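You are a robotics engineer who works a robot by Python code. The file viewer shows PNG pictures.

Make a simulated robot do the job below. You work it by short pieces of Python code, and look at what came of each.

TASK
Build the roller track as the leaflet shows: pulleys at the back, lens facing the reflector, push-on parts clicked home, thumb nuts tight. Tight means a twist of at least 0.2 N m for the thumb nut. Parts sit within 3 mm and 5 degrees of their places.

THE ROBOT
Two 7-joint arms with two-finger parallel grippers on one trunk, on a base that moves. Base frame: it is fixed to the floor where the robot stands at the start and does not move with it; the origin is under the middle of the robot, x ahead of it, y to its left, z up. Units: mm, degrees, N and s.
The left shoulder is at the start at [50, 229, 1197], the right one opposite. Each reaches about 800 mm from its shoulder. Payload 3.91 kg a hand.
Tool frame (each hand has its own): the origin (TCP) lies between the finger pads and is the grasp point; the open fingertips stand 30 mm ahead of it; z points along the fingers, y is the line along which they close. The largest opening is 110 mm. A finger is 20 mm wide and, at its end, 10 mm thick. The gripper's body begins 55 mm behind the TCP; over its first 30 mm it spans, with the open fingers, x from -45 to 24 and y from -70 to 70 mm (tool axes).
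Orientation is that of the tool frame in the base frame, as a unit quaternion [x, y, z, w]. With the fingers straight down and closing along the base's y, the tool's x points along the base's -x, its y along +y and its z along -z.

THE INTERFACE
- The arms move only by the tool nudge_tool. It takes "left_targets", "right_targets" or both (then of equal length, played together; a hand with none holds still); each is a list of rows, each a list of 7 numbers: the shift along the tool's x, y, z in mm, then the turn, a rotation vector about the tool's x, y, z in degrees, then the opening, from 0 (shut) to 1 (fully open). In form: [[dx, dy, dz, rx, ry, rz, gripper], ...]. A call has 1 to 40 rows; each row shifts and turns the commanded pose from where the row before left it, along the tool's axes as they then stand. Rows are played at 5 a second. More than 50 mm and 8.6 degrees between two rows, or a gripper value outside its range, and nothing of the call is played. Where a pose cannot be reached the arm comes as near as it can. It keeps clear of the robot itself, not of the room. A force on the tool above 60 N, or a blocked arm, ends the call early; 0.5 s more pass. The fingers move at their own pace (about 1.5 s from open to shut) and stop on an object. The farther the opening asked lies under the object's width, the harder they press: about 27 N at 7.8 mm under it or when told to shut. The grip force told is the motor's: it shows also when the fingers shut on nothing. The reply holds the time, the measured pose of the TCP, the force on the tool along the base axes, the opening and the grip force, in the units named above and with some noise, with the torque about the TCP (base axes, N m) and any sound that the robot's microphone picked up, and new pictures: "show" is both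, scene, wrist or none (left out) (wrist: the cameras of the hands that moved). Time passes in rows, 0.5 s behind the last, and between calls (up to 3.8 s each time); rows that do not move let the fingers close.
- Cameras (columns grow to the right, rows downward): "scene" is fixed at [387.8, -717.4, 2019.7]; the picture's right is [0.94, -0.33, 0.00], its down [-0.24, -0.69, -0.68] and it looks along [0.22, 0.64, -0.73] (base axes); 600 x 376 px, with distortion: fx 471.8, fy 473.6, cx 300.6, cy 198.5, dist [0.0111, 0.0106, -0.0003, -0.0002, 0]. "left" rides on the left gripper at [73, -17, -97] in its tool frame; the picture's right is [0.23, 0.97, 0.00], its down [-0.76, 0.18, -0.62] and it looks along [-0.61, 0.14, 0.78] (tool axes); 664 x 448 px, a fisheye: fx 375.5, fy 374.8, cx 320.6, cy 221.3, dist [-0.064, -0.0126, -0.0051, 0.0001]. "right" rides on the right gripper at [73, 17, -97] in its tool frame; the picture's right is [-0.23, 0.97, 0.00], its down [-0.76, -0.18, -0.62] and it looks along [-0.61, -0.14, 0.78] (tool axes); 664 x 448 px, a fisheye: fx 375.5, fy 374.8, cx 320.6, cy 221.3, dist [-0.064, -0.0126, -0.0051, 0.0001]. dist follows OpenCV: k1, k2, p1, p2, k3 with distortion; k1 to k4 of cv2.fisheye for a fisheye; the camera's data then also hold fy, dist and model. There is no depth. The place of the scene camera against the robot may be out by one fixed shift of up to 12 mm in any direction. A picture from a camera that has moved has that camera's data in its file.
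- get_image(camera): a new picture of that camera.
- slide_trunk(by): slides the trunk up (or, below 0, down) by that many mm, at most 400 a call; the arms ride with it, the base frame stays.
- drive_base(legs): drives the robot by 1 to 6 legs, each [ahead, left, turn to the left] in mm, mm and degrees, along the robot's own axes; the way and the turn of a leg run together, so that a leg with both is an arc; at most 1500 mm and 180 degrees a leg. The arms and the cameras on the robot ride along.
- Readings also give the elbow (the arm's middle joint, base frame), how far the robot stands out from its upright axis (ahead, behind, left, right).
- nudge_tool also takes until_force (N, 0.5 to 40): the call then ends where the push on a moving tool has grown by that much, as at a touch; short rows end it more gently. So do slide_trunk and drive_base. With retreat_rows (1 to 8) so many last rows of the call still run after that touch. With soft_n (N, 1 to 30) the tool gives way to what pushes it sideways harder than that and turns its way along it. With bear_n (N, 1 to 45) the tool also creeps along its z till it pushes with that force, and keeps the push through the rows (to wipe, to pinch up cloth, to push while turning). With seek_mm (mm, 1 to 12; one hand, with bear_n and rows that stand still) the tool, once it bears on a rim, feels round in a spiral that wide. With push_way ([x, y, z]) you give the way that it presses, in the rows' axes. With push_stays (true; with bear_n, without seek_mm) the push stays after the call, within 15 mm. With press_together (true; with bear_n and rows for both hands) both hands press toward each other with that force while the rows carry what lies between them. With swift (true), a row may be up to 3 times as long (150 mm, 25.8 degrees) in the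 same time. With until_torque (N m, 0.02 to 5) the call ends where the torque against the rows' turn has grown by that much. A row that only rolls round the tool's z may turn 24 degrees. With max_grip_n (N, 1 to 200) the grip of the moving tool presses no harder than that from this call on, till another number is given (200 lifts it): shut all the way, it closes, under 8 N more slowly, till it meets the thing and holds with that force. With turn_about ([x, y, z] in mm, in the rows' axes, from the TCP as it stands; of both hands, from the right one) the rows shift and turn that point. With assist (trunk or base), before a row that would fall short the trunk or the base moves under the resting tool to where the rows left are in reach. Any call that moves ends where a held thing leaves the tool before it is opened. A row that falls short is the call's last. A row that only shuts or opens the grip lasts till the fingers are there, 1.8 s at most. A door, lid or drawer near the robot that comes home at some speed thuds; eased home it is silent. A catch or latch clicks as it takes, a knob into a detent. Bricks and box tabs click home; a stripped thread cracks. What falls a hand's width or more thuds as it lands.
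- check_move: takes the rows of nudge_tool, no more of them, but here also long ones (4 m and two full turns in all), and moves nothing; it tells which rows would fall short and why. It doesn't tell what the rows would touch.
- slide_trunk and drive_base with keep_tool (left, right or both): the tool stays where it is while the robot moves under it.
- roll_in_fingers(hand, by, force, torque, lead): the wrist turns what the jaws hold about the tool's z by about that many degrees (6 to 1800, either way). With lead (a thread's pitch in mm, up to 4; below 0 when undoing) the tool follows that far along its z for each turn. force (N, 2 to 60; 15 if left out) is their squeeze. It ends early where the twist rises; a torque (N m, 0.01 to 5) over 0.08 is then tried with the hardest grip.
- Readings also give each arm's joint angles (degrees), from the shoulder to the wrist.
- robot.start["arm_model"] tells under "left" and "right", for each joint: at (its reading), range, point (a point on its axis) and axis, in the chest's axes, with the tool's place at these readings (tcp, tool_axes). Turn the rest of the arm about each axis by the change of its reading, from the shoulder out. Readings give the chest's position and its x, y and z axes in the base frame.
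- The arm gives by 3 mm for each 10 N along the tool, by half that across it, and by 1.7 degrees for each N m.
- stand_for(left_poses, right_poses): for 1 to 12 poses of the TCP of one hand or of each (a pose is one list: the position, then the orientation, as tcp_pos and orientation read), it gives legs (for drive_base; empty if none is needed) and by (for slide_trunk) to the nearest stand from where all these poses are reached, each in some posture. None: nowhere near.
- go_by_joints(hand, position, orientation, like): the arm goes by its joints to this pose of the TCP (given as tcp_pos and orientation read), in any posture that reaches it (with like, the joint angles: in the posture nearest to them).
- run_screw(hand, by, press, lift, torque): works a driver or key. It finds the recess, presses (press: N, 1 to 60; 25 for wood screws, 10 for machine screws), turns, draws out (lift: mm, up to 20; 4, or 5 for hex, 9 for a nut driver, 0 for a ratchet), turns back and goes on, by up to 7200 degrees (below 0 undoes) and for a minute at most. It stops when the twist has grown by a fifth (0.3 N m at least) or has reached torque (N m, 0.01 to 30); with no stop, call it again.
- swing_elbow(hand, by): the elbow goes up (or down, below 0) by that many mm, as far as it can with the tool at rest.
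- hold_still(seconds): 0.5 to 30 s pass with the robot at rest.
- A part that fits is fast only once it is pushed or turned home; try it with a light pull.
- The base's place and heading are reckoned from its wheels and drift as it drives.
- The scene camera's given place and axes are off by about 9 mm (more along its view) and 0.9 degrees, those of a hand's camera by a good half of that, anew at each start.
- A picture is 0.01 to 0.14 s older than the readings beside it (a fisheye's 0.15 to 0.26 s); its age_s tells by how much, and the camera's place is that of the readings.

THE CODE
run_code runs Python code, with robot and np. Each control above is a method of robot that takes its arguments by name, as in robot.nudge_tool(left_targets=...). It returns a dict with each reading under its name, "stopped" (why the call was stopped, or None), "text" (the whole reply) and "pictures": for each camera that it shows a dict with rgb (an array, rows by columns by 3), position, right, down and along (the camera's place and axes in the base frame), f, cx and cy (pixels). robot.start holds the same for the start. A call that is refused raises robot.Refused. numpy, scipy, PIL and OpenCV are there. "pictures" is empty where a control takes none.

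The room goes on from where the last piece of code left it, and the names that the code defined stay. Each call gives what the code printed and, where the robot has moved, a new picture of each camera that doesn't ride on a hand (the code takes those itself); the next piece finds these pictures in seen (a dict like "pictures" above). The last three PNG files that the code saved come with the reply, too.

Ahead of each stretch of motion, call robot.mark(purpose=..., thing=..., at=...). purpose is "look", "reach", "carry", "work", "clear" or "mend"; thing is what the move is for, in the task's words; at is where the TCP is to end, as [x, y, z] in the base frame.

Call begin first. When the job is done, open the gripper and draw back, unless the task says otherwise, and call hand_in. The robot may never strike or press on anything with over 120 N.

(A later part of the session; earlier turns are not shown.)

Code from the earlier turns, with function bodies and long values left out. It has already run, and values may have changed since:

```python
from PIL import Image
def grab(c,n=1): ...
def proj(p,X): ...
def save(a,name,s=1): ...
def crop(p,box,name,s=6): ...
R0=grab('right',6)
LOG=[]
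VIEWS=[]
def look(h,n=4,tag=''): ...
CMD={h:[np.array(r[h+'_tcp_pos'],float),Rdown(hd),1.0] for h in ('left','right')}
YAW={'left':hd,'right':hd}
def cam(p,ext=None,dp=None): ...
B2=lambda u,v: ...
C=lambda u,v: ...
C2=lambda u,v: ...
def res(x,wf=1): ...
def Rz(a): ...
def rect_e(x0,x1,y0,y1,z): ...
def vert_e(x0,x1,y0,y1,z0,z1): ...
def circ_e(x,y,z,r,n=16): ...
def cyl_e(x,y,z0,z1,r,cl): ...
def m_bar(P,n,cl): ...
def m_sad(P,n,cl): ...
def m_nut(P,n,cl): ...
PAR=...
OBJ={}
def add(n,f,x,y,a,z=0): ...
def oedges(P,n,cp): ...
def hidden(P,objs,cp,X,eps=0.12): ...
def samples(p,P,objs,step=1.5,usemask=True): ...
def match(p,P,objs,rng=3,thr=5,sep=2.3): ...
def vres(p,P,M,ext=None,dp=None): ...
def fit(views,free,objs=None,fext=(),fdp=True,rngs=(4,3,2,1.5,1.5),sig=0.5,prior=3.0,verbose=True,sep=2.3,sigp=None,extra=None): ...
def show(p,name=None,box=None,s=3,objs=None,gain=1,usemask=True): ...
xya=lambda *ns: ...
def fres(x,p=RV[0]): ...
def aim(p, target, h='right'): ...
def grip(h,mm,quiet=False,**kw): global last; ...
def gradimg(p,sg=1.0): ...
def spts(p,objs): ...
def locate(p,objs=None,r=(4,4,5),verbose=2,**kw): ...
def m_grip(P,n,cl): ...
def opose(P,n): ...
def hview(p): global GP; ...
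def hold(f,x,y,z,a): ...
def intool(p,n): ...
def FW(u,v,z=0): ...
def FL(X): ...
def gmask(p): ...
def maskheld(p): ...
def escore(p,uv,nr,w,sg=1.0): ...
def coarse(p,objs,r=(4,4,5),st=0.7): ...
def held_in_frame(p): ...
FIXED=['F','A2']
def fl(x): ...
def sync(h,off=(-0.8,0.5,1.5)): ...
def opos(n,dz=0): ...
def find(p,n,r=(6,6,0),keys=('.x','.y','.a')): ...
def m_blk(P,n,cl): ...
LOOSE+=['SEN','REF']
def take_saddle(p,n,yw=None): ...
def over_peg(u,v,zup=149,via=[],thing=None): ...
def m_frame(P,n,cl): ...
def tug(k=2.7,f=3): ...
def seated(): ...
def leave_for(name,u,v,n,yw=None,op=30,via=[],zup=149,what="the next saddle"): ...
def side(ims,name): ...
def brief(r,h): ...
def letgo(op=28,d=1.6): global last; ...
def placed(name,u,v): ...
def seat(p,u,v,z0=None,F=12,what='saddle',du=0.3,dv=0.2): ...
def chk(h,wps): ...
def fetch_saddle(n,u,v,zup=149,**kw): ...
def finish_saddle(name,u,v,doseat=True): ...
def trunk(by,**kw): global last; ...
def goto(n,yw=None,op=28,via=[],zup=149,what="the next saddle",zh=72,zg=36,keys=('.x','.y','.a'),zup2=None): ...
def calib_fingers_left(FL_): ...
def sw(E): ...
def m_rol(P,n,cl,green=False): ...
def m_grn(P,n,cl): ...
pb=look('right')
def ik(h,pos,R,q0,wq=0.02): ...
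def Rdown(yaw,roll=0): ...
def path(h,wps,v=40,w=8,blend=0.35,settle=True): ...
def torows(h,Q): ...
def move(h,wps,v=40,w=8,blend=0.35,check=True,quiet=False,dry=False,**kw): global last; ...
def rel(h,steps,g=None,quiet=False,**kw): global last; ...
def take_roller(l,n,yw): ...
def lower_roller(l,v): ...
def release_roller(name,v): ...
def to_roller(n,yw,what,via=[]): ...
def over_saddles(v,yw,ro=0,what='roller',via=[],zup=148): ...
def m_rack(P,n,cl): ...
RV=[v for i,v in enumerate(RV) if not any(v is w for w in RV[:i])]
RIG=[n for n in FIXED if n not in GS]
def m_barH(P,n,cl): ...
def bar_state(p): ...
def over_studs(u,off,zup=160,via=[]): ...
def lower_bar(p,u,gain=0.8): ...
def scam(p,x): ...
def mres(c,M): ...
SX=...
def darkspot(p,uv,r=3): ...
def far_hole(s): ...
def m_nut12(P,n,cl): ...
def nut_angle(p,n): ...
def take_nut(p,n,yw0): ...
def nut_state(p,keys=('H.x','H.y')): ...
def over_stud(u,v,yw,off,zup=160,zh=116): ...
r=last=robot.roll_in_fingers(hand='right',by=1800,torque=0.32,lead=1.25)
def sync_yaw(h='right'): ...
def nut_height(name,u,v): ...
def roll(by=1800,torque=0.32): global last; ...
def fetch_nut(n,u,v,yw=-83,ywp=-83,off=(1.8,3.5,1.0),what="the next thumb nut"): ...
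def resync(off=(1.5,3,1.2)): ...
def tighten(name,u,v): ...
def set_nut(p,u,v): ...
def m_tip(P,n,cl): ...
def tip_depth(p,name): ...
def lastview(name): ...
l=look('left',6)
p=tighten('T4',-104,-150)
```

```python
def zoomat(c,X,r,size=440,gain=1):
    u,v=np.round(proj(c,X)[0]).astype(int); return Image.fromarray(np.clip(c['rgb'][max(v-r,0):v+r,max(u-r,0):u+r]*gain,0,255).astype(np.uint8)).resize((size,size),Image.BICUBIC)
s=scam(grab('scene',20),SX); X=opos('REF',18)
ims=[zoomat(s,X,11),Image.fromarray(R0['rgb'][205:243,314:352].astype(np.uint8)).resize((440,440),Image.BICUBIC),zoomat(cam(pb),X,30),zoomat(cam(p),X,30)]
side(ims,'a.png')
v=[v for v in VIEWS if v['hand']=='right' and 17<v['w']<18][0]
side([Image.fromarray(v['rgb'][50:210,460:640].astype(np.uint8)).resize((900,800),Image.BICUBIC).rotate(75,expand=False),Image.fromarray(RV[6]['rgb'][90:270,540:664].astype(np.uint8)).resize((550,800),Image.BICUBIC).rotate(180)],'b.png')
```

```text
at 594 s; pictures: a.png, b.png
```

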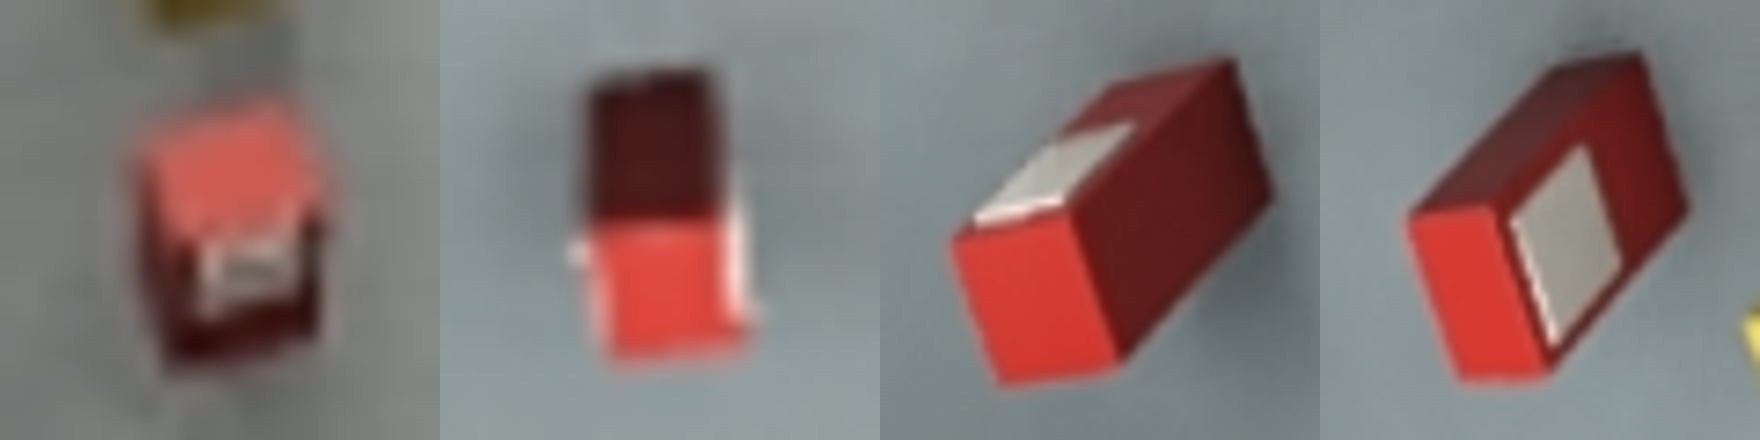

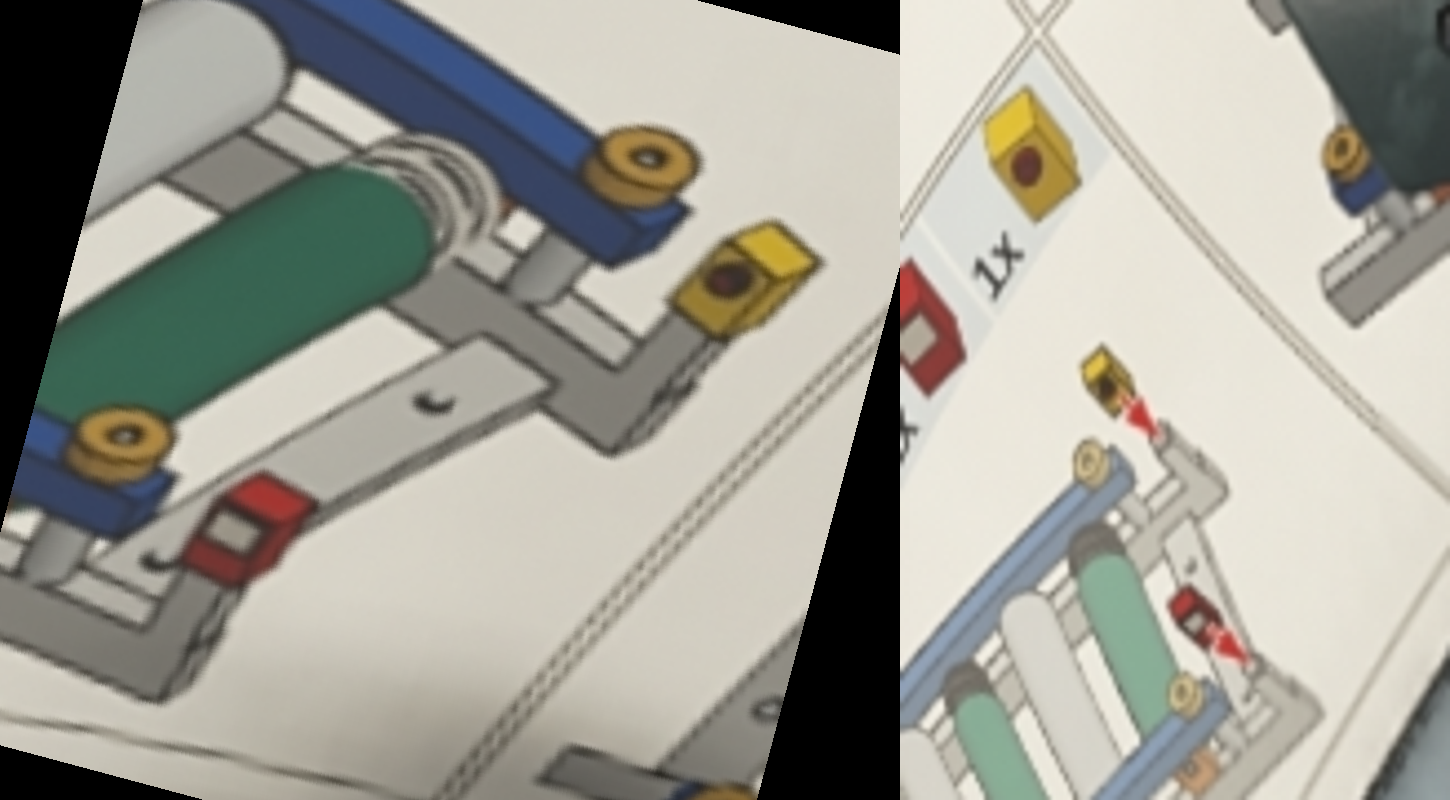

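```python
def m_frame(P,n,cl):
    E=[];Bx=[]; D,w,zr=P['D'],P['wr']/2,P['hr']
    for s in (1,-1):
        u=s*D; b=(u-w,u+w,P['vp']-P['lp']/2,P['L2']); E+=rect_e(*b,zr); Bx.append(b+(0,zr))
        b=(u-w,u+w,P['vp']-P['lp']/2,P['vp']+P['lp']/2); E+=rect_e(*b,P['hp'])+vert_e(*b,zr,P['hp'])+[rect_e(*b,zr)[2]]; Bx.append(b+(zr,P['hp']))
        b=(u-P['qu']/2,u+P['qu']/2,P['vp']-P['qv']/2,P['vp']+P['qv']/2); E+=rect_e(*b,P['hp']); Bx.append(b+(P['hp'],P['hp']+P['qh']-1))
        c=P['qc']; E+=rect_e(b[0]+c,b[1]-c,b[2]+c,b[3]-c,P['hp']+P['qh'])
        b=(-D+w,D-w,s*P['vc']-P['wc']/2,s*P['vc']+P['wc']/2); E+=rect_e(*b,P['hc']); Bx.append(b+(0,P['hc']))
        for t in (1,-1):
            v=t*P['vs']; E+=cyl_e(u,v,zr,P['hs'],P['rs'],cl); Bx+=[(u,v,P['rs'],zr,P['hs']),(u,v,P['rt'],P['hs'],P['ht'])]
    return E,Bx
OBJ['F']=m_frame; PAR.update(qh=10.5,qc=0.8,L2=210)
vs=[v for v in VIEWS if v['hand']=='right' and 'objs' in v and 'BF' in v['objs'] and abs(FL(v['tcp'])[1]+150)<5]; print(len(vs))
fit(vs+RV[:2],['vp','lp','hp','qu','qv','qh','qc'],objs=['F'],rngs=(3,2,1.5))
robot.mark(purpose="clear",thing="draw back from the tight nut",at=fl(CMD['right'][0]+[0,0,40]))
OFF=np.array([1.0,3.5,0.3])
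p=goto('REF',op=36,what="the reflector",zh=74,zg=36,zup=158); show(p,'a.png',s=2)
```

```text
10
fit [(528, 0.15), (460, 0.18), (454, 0.21), (465, 0.2), (460, 0.25), (479, 0.22), (562, 0.17), (609, 0.31), (473, 0.21), (512, 0.25), (931, 0.19), (960, 0.19)]
  vp=-199.98(0.04) lp=15.51(0.05) hp=65.32(0.07) qu=7.45(0.07) qv=11.58(0.08) qh=10.59(0.06) qc=0.87(0.04)
t=597.7 right pos=[691.4, -65.3, 931.6] err=[0.82 0.21 1.12] yaw=-93.81 lean=[-0.32  0.17] F=[0.2, -1.2, 0.2] T=[-0.01, 0.02, -0.01] w=37.0 gf=0.0 q=[39, 92, -71, 110, -100, 60, -56]
fit [(141, 0.15)]
  REF.x=690.22(1.01) REF.y=-62.83(1.02) REF.a=-4.19(0.37)
  dp [-0.   -0.   -1.35 -0.    0.01 -0.  ]
[ 2.28 -1.47 73.3 ] [ 1.31  0.11 -0.41]
at 598 s; pictures: scene, a.png
```

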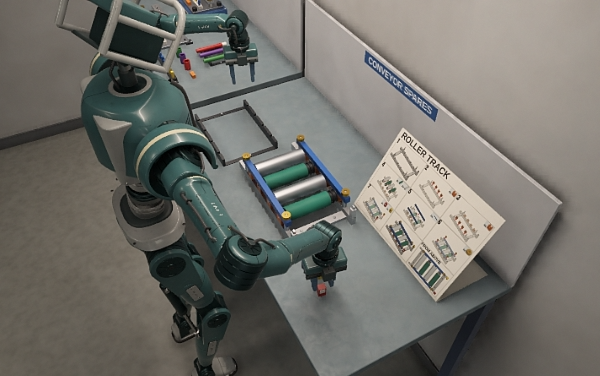

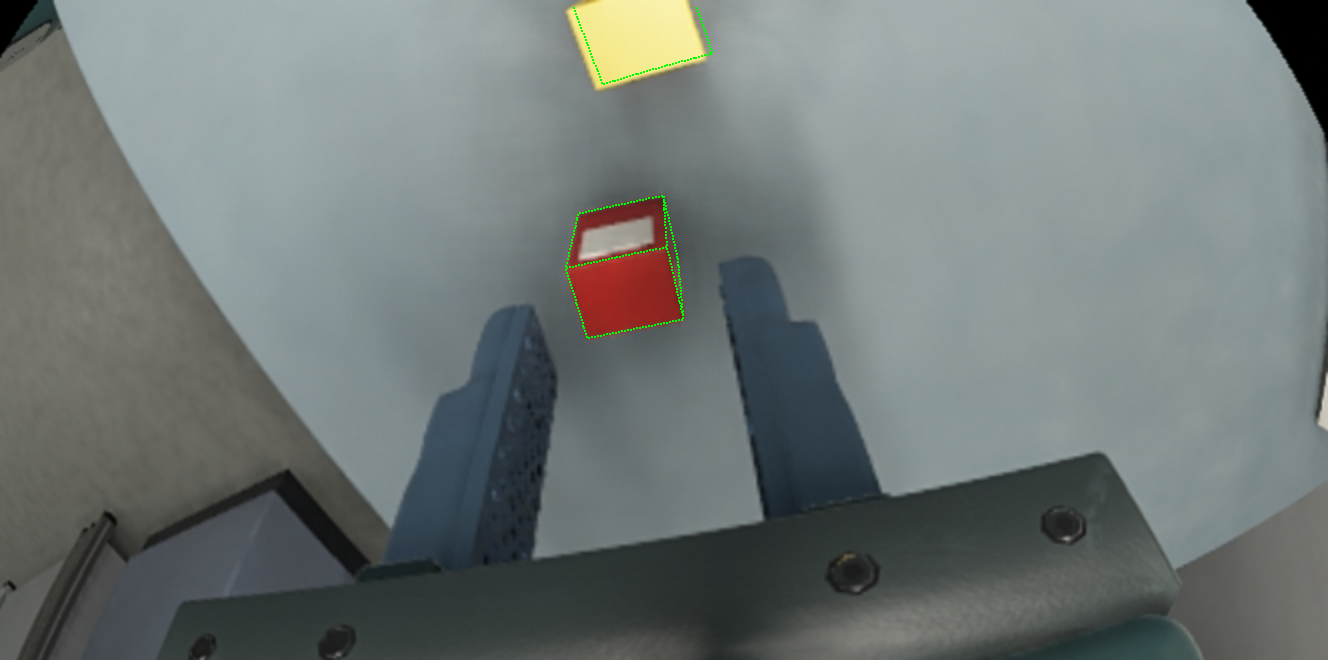

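```python
def take_block(p,n):
    yw=PAR[n+'.a']-90-0.15
    move('right',[(aim(p,opos(n,37))+Rdown(yw).apply([0,.4,0]),yw,CMD['right'][2]*110)],v=22,quiet=True)
    r=grip('right',0); assert 21<r['right_grip_width']<23
    p2=look('right'); PAR['Hsen']=int(n=='SEN'); hold(m_blk,0,-0.5,36,90.1); q=hview(p2)
    d=coarse(q,['H'],(3,3,0),0.5); PAR['H.x']+=(d@GP[1])[0]
    fit([q],['H.x','H.y','H.z','H.a'],objs=['H'],fdp=False,rngs=(4,3,2,1.5)); LOOSE.remove(n)
    return show(q,None,(260,120,380,250),4,objs=['H'],gain=1.3)
def block_state(p,keys=('H.x','H.y','H.a')):
    p['objs']=FIXED+LOOSE; q=hview(p); fit([q],list(keys),objs=['H'],fdp=False,rngs=(3,2,1.5))
    maskheld(p); locate(p,RIG,r=(3,3,3)); e,_=held_in_frame(p); R=opose(PAR,'F')[1].T@opose(PAR,'H')[1]; print(e,'angle',np.degrees(np.arctan2(R[1,0],R[0,0])).round(2),'offset',cam(p)['tool'][0]-p['cmd'])
def over_post(u,what,off,zh=84):
    yw=PAR['F.a']-0.15; T=lambda z:FW(u,-200,z)-Rdown(yw).apply([PAR['H.x'],PAR['H.y'],PAR['H.z']])
    robot.mark(purpose="carry",thing=what,at=fl(T(65.5)))
    c=CMD['right'][0]
    move('right',[([c[0],c[1],PAR['zt']+140],YAW['right'],0),(T(116)-off,yw,0),(T(zh)-off,yw,0)],blend=.45,v=35)
    p=look('right'); block_state(p); return p
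b=take_block(p,'REF'); b.save('a.png')
p=over_post(-104,"reflector onto the front post",np.array([1,1.5,0])); side([show(p,None,s=2),b],'a.png')
```

```text
t=599.9 right pos=[690.0, -62.4, 894.7] err=[0.69 0.56 0.51] yaw=-94.13 lean=[-0.16  0.17] F=[-0.1, 0.3, -0.3] T=[0.03, 0.02, 0.0] w=21.4 gf=26.8 q=[36, 88, -73, 107, -103, 56, -54]
fit [(137, 0.21)]
  H.x=0.84(0.18) H.y=-0.36(0.11) H.z=37.89(0.30) H.a=90.28(0.45)
t=604.0 right pos=[681.1, 122.4, 980.2] err=[3.47 2.54 1.53] yaw=7.11 lean=[-0.11 -0.12] F=[-0.1, -0.4, 0.1] T=[0.03, 0.02, 0.0] w=21.4 gf=27.3 q=[49, 71, -68, 129, -110, 85, -121]
fit [(138, 0.31)]
  H.x=0.82(0.05) H.y=-0.34(0.10) H.a=90.34(0.45)
fit [(517, 0.23)]
  
  dp [-1.84 -0.77  0.06 -0.06  0.06 -0.04]
[-103.57 -200.91   85.21] angle 90.27 offset [1.63 0.76 1.21]
at 604 s; pictures: scene, a.png
```

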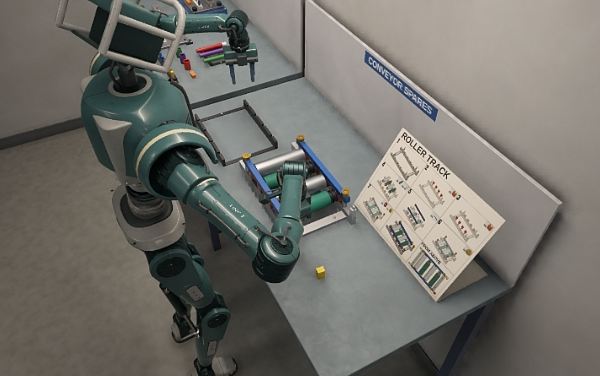

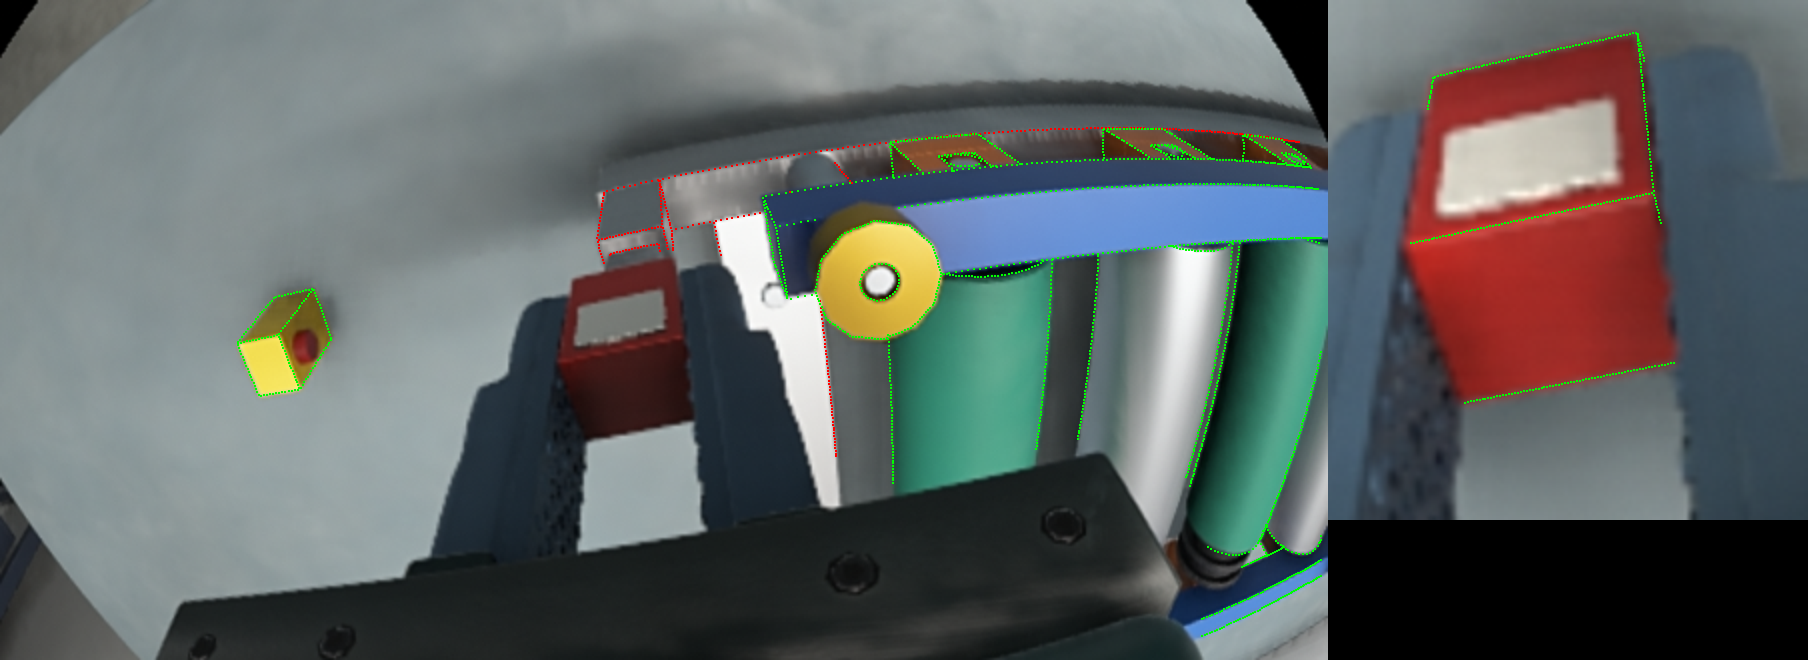

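```python
ok=seat(p,-104,-200,z0=65.8,what='reflector',du=0.1,dv=-0.2); print(ok)
q=look('right'); block_state(q,('H.x','H.y','H.z','H.a'))
if last.get('heard')=='snap': print(tug(k=2.7))
```

```text
t=606.6 right pos=[678.8, 120.8, 962.7] err=[ 1.58  0.28 15.45] yaw=7.00 lean=[-0.23 -0.01] F=[-2.5, 1.2, 1.4] T=[0.06, 0.11, 0.01] w=21.4 gf=26.8 q=[47, 70, -70, 128, -113, 83, -121]  HEARD snap  STOP stopped in row 11 (right hand): the force on the tool changed by as much as
sunk 17.5 of 19.4
True
fit [(137, 0.24)]
  H.x=0.65(0.17) H.y=-0.38(0.11) H.z=38.18(0.29) H.a=89.99(0.44)
fit [(474, 0.23)]
  
  dp [-0.04  0.59 -1.97 -0.04  0.03 -0.07]
[-103.79 -199.94   65.44] angle 89.84 offset [ 1.58  0.94 -0.13]
t=607.3 right pos=[678.8, 120.7, 962.7] err=[1.58 0.18 0.54] yaw=7.00 lean=[-0.23 -0.01] F=[-2.1, 0.8, -1.6] T=[0.08, 0.11, 0.0] w=21.4 gf=27.4 q=[47, 70, -70, 128, -113, 83, -121]
True
at 607 s; pictures: scene
```

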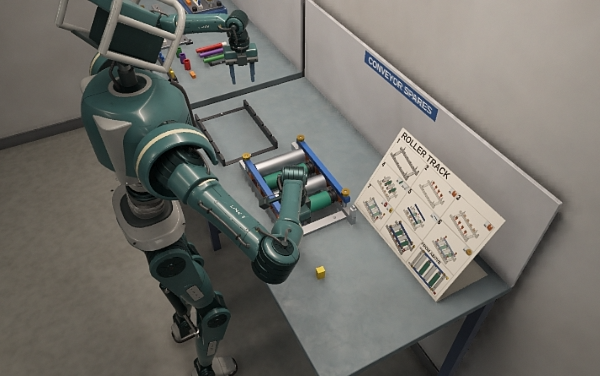

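```python
robot.mark(purpose="clear",thing="let go of the reflector",at=fl(FW(-104,-200,158)))
r=letgo(op=31,d=1.5); assert 'heard' not in r
CMD['right'][0][2]=r['right_tcp_pos'][2]-1.2
add('RF',m_blk,*FW(-104,-200)[:2],PAR['F.a']+90,65.4); FIXED.append('RF')
OFF=np.array([1.2,0.6,0])
p=goto('SEN',op=36,what="the sensor",zh=74,zg=37,zup=165); assert np.linalg.norm(intool(p,'SEN')[:2])<4.5
b=take_block(p,'SEN'); b.save('a.png')
p=over_post(104,"sensor onto the back post, lens toward the reflector",np.array([1.5,0.6,0.5])); side([show(p,None,s=2),b],'a.png')
```

```text
t=608.2 right pos=[680.3, 122.0, 961.2] err=[3.08 1.48 2.3 ] yaw=7.00 lean=[-0.24  0.1 ] F=[0.5, 0.9, -0.5] T=[0.0, -0.01, 0.02] w=31.4 gf=0.2 q=[47, 70, -70, 127, -113, 82, -122]
t=612.1 right pos=[711.9, -6.4, 930.3] err=[ 2.52  2.37 -0.48] yaw=-88.87 lean=[-0.08 -0.08] F=[0.2, 1.1, -0.2] T=[0.02, -0.01, -0.01] w=34.7 gf=0.1 q=[39, 84, -66, 113, -106, 68, -51]
fit [(161, 0.17)]
  SEN.x=709.58(1.01) SEN.y=-7.95(1.02) SEN.a=0.56(0.37)
  dp [ 0.    0.    0.29  0.06  0.03 -0.  ]
[-1.14 -1.76 74.  ] [ 2.13  1.98 -0.  ]
t=614.2 right pos=[709.9, -7.5, 894.1] err=[2.04 2.43 0.32] yaw=-89.43 lean=[-0.24 -0.08] F=[-0.4, 0.7, 0.5] T=[-0.06, -0.01, 0.02] w=21.3 gf=27.1 q=[36, 80, -68, 109, -109, 64, -50]
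fit [(138, 0.19)]
  H.x=-0.32(0.21) H.y=-0.59(0.10) H.z=36.53(0.33) H.a=89.89(0.48)
t=618.1 right pos=[884.8, 149.3, 977.7] err=[2.43 2.77 0.89] yaw=7.00 lean=[-0.11 -0.12] F=[0.0, -0.1, 0.2] T=[0.0, -0.04, -0.01] w=21.3 gf=26.6 q=[64, 44, -70, 79, -108, 89, -145]
fit [(133, 0.4)]
  H.x=-0.27(0.06) H.y=-0.41(0.12) H.a=89.90(0.56)
fit [(354, 0.4)]
  
  dp [-1.05 -0.28 -1.67 -0.   -0.09 -0.13]
[ 103.63 -198.55   82.92] angle 89.75 offset [ 1.01  1.93 -0.58]
at 618 s; pictures: scene, a.png
```

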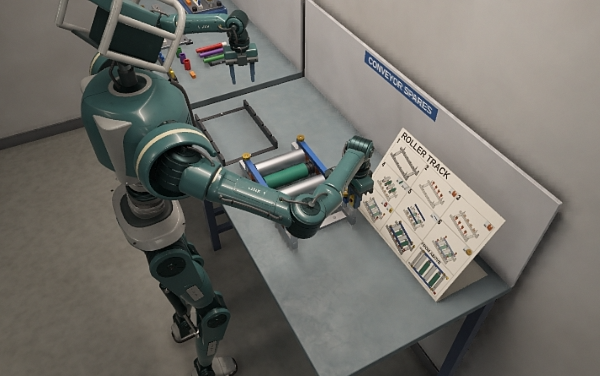

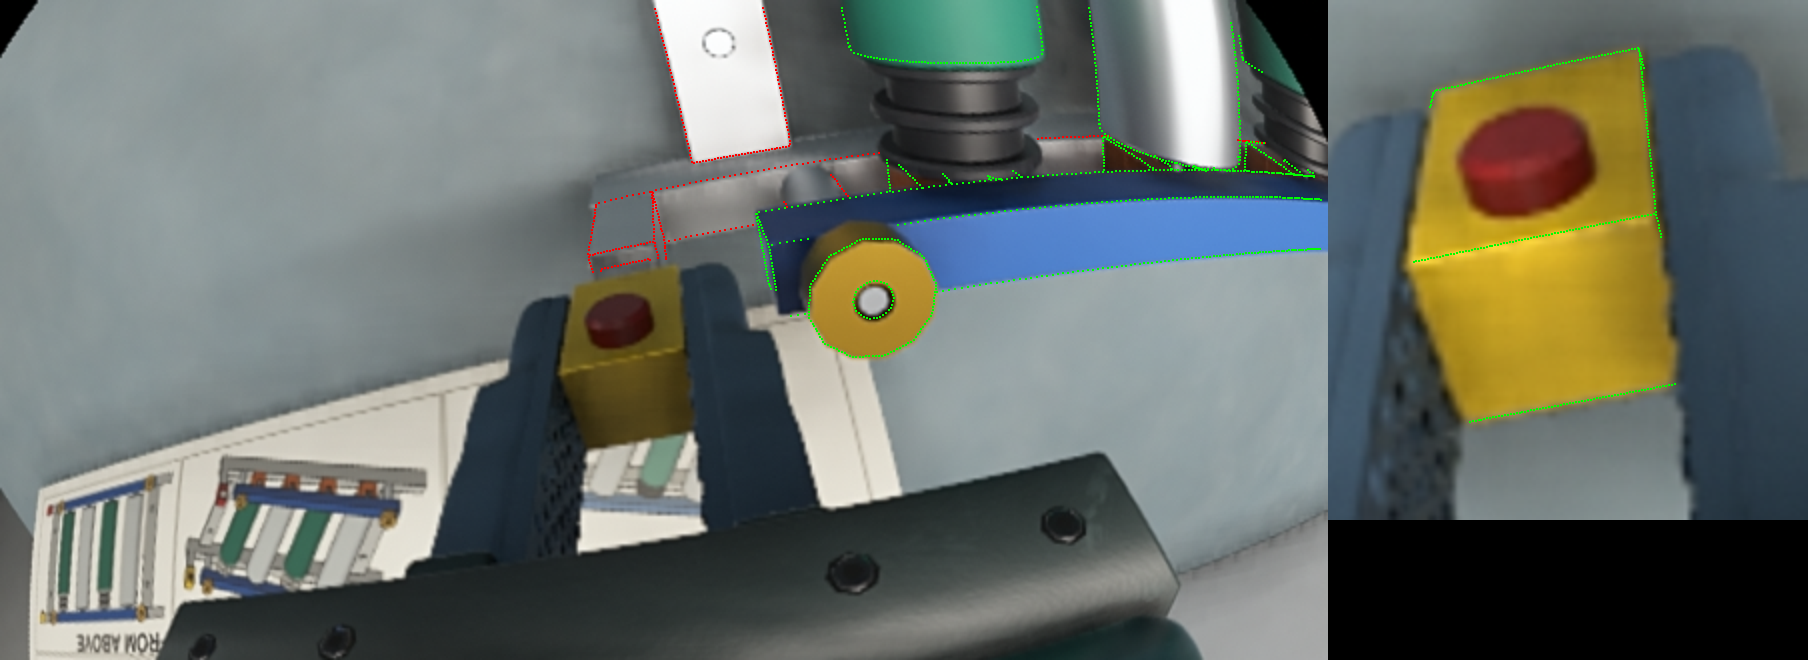

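```python
ok=seat(p,104,-200,z0=65.5,what='sensor',du=0.0,dv=0.3); print(ok)
q=look('right'); block_state(q,('H.x','H.y','H.z','H.a'))
if last.get('heard')=='snap': print(tug(k=2.5))
```

```text
t=621.0 right pos=[884.9, 146.3, 959.9] err=[ 2.02  0.87 12.51] yaw=7.00 lean=[ 0.01 -0.11] F=[-0.8, -0.1, 2.6] T=[-0.05, -0.08, 0.0] w=21.3 gf=27.5 q=[63, 43, -70, 78, -109, 87, -146]  HEARD snap  STOP stopped in row 12 (right hand): the force on the tool changed by as much as
sunk 17.8 of 17.4
True
fit [(135, 0.29)]
  H.x=-0.62(0.22) H.y=-0.53(0.11) H.z=36.90(0.34) H.a=89.88(0.52)
fit [(323, 0.35)]
  
  dp [-0.18  0.02 -1.   -0.09 -0.04 -0.  ]
[ 104.88 -200.29   65.79] angle 89.92 offset [1.58 1.57 1.64]
t=621.6 right pos=[884.9, 146.3, 959.9] err=[ 2.02  0.87 -0.16] yaw=7.00 lean=[ 0.01 -0.11] F=[0.8, -0.4, -4.8] T=[0.02, -0.04, -0.04] w=21.3 gf=26.3 q=[63, 43, -70, 78, -109, 87, -146]
True
at 622 s; pictures: scene
```

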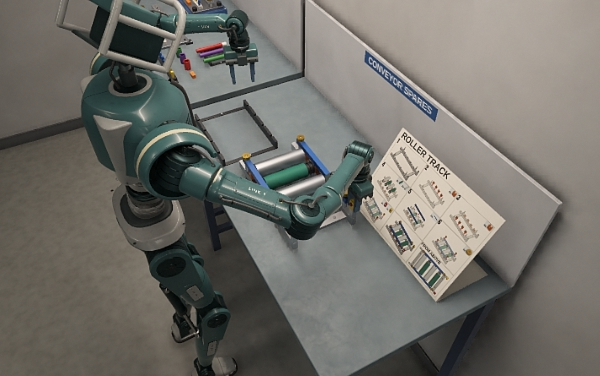

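```python
END=FW(-85,-110,290)
robot.mark(purpose="clear",thing="let go of the sensor and draw back",at=fl(END))
r=letgo(op=31,d=2.2); assert 'heard' not in r
CMD['right'][0][2]=r['right_tcp_pos'][2]-1.2
c=CMD['right'][0]
r=move('right',[(c+[0,0,90],YAW['right'],31),(END,YAW['right'],110)],blend=.4)
PAR.update({'SEN.x':FW(104,-200)[0],'SEN.y':FW(104,-200)[1],'SEN.a':PAR['F.a']+90,'SEN.z':65.4}); FIXED.append('SEN')
p=look('right',8); p['objs']=FIXED+['K']; locate(p,['F','K'],r=(3,3,3))
save(p['rgb'][:310][::-1,::-1],'a.png',2.7); show(p,'b.png',(150,0,600,230),4)
print([(x['time'],x['heard']) for x in LOG if 'heard' in x])
```

```text
t=622.5 right pos=[885.9, 147.0, 960.6] err=[3.02 1.57 2.3 ] yaw=7.00 lean=[ 0.01 -0.11] F=[0.8, -0.7, 0.5] T=[-0.02, -0.01, -0.01] w=31.4 gf=0.0 q=[63, 43, -70, 78, -109, 87, -146]
t=625.2 right pos=[688.1, 214.8, 1147.5] err=[2.52 2.24 0.72] yaw=7.34 lean=[-0.33 -0.25] F=[0.1, 0.3, 0.3] T=[-0.04, -0.02, -0.01] w=109.0 gf=0.1 q=[85, 52, -72, 127, -83, 104, -103]
fit [(759, 0.21)]
  
  dp [-0.42 -0.89 -0.52 -0.04 -0.03 -0.11]
[(16.2, 'snap'), (19.9, 'pop'), (23.1, 'snap'), (37.6, 'snap'), (39.0, 'pop'), (44.0, 'snap'), (53.0, 'snap'), (75.2, 'snap'), (91.0, 'snap'), (104.4, 'snap'), (119.7, 'snap'), (130.8, 'snap'), (606.6, 'snap'), (621.0, 'snap')]
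at 625 s; pictures: scene, a.png, b.png
```

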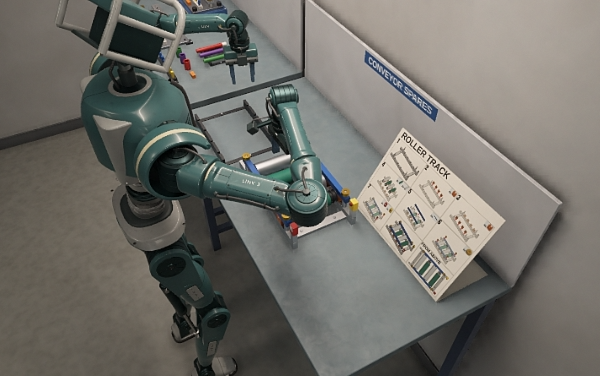

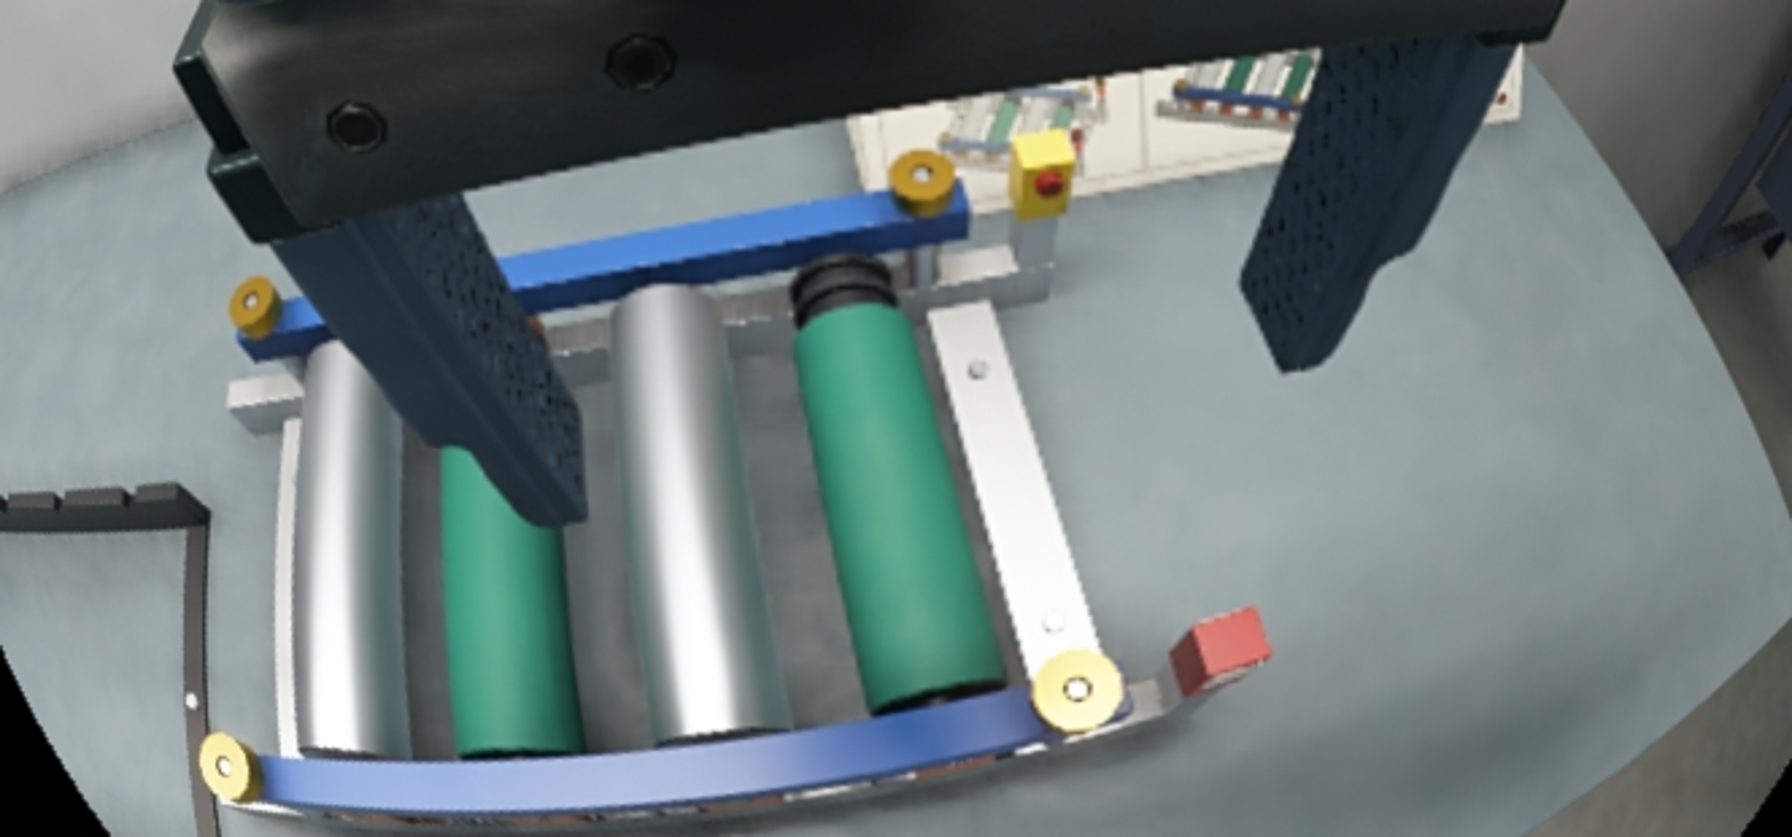

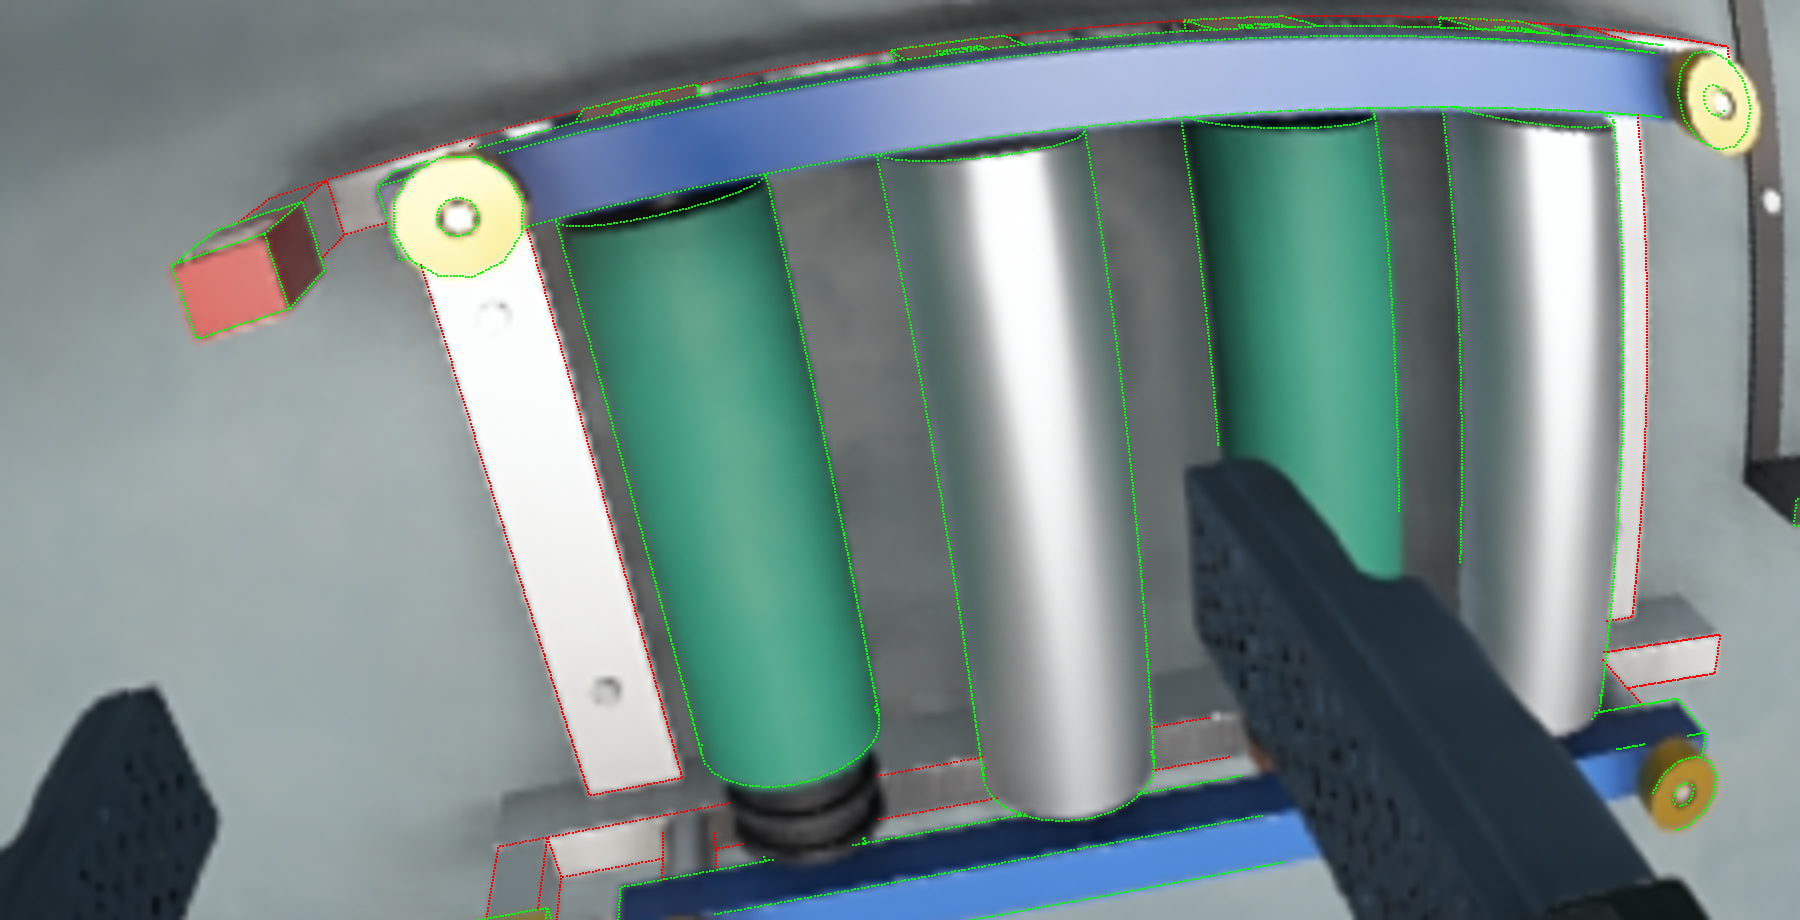

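```python
goal=dict(G1=(0,112.5,0),G2=(0,37.5,0),G3=(0,-37.5,0),G4=(0,-112.5,0),BB=(104,0,0),BF=(-104,0,0),SEN=(104,-200,90),RF=(-104,-200,90))
fit([p],xya(*goal),objs=list(goal),fdp=False,rngs=(3,2,1.5),verbose=0)
for n,(u,v,a) in goal.items(): print(n,'off by',FL(opos(n))[:2]-[u,v],'mm,',round(PAR[n+'.a']-PAR['F.a']-a,2),'deg')
s=grab('scene',10); crop(s,(180,90,520,376),'a.png',3.5)
```

```text
G1 off by [ 1.24 -0.24] mm, -0.17 deg
G2 off by [0.45 0.57] mm, -0.05 deg
G3 off by [-0.13 -0.14] mm, -0.22 deg
G4 off by [1.37 0.37] mm, 0.04 deg
BB off by [ 0.75 -0.11] mm, -0.29 deg
BF off by [0.43 0.69] mm, -0.19 deg
SEN off by [ 0.91 -0.64] mm, -1.7 deg
RF off by [ 0.19 -0.41] mm, -0.28 deg
at 625 s; pictures: a.png
```

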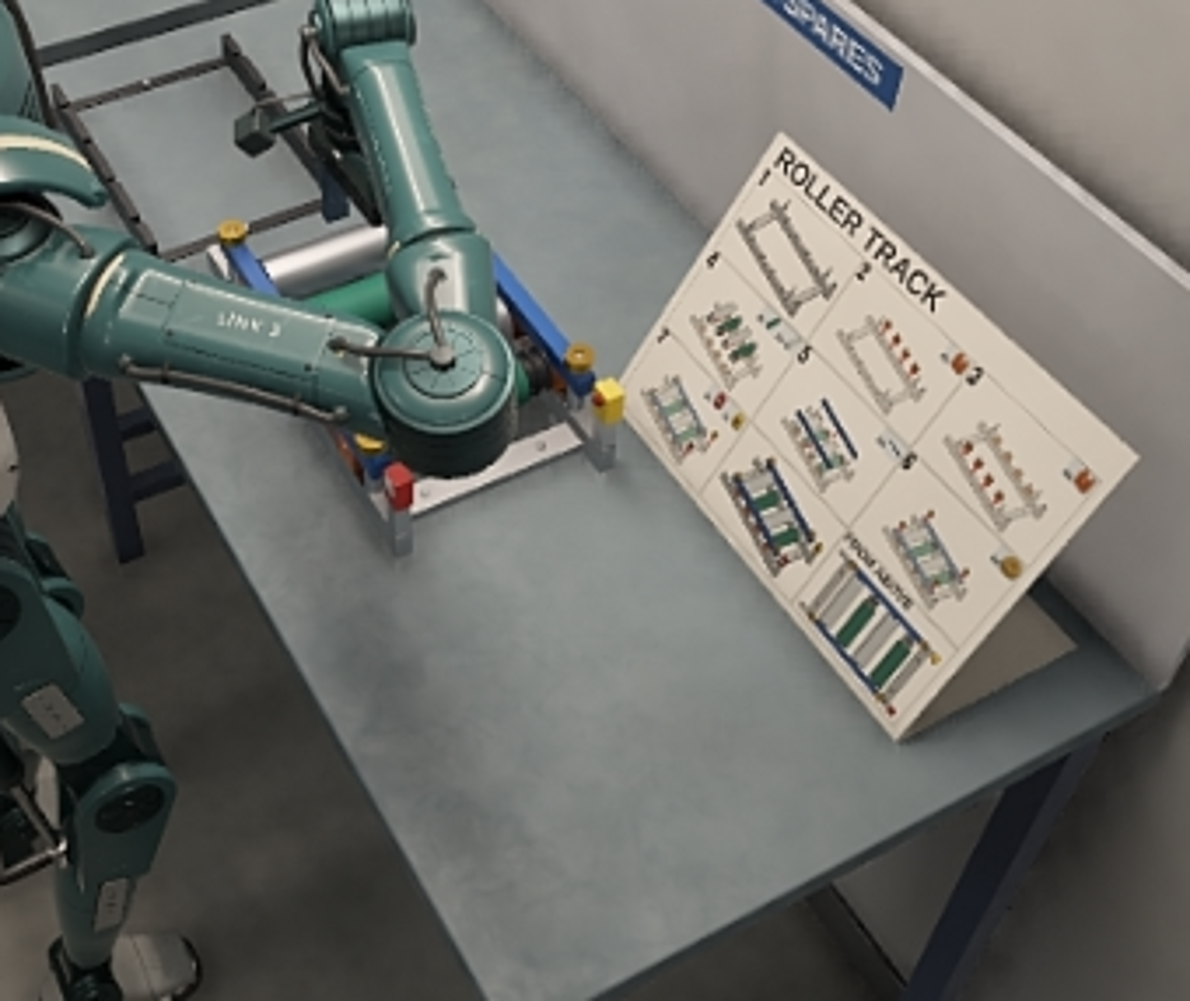

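Request:
hand_in()

```text
Handed in.
```

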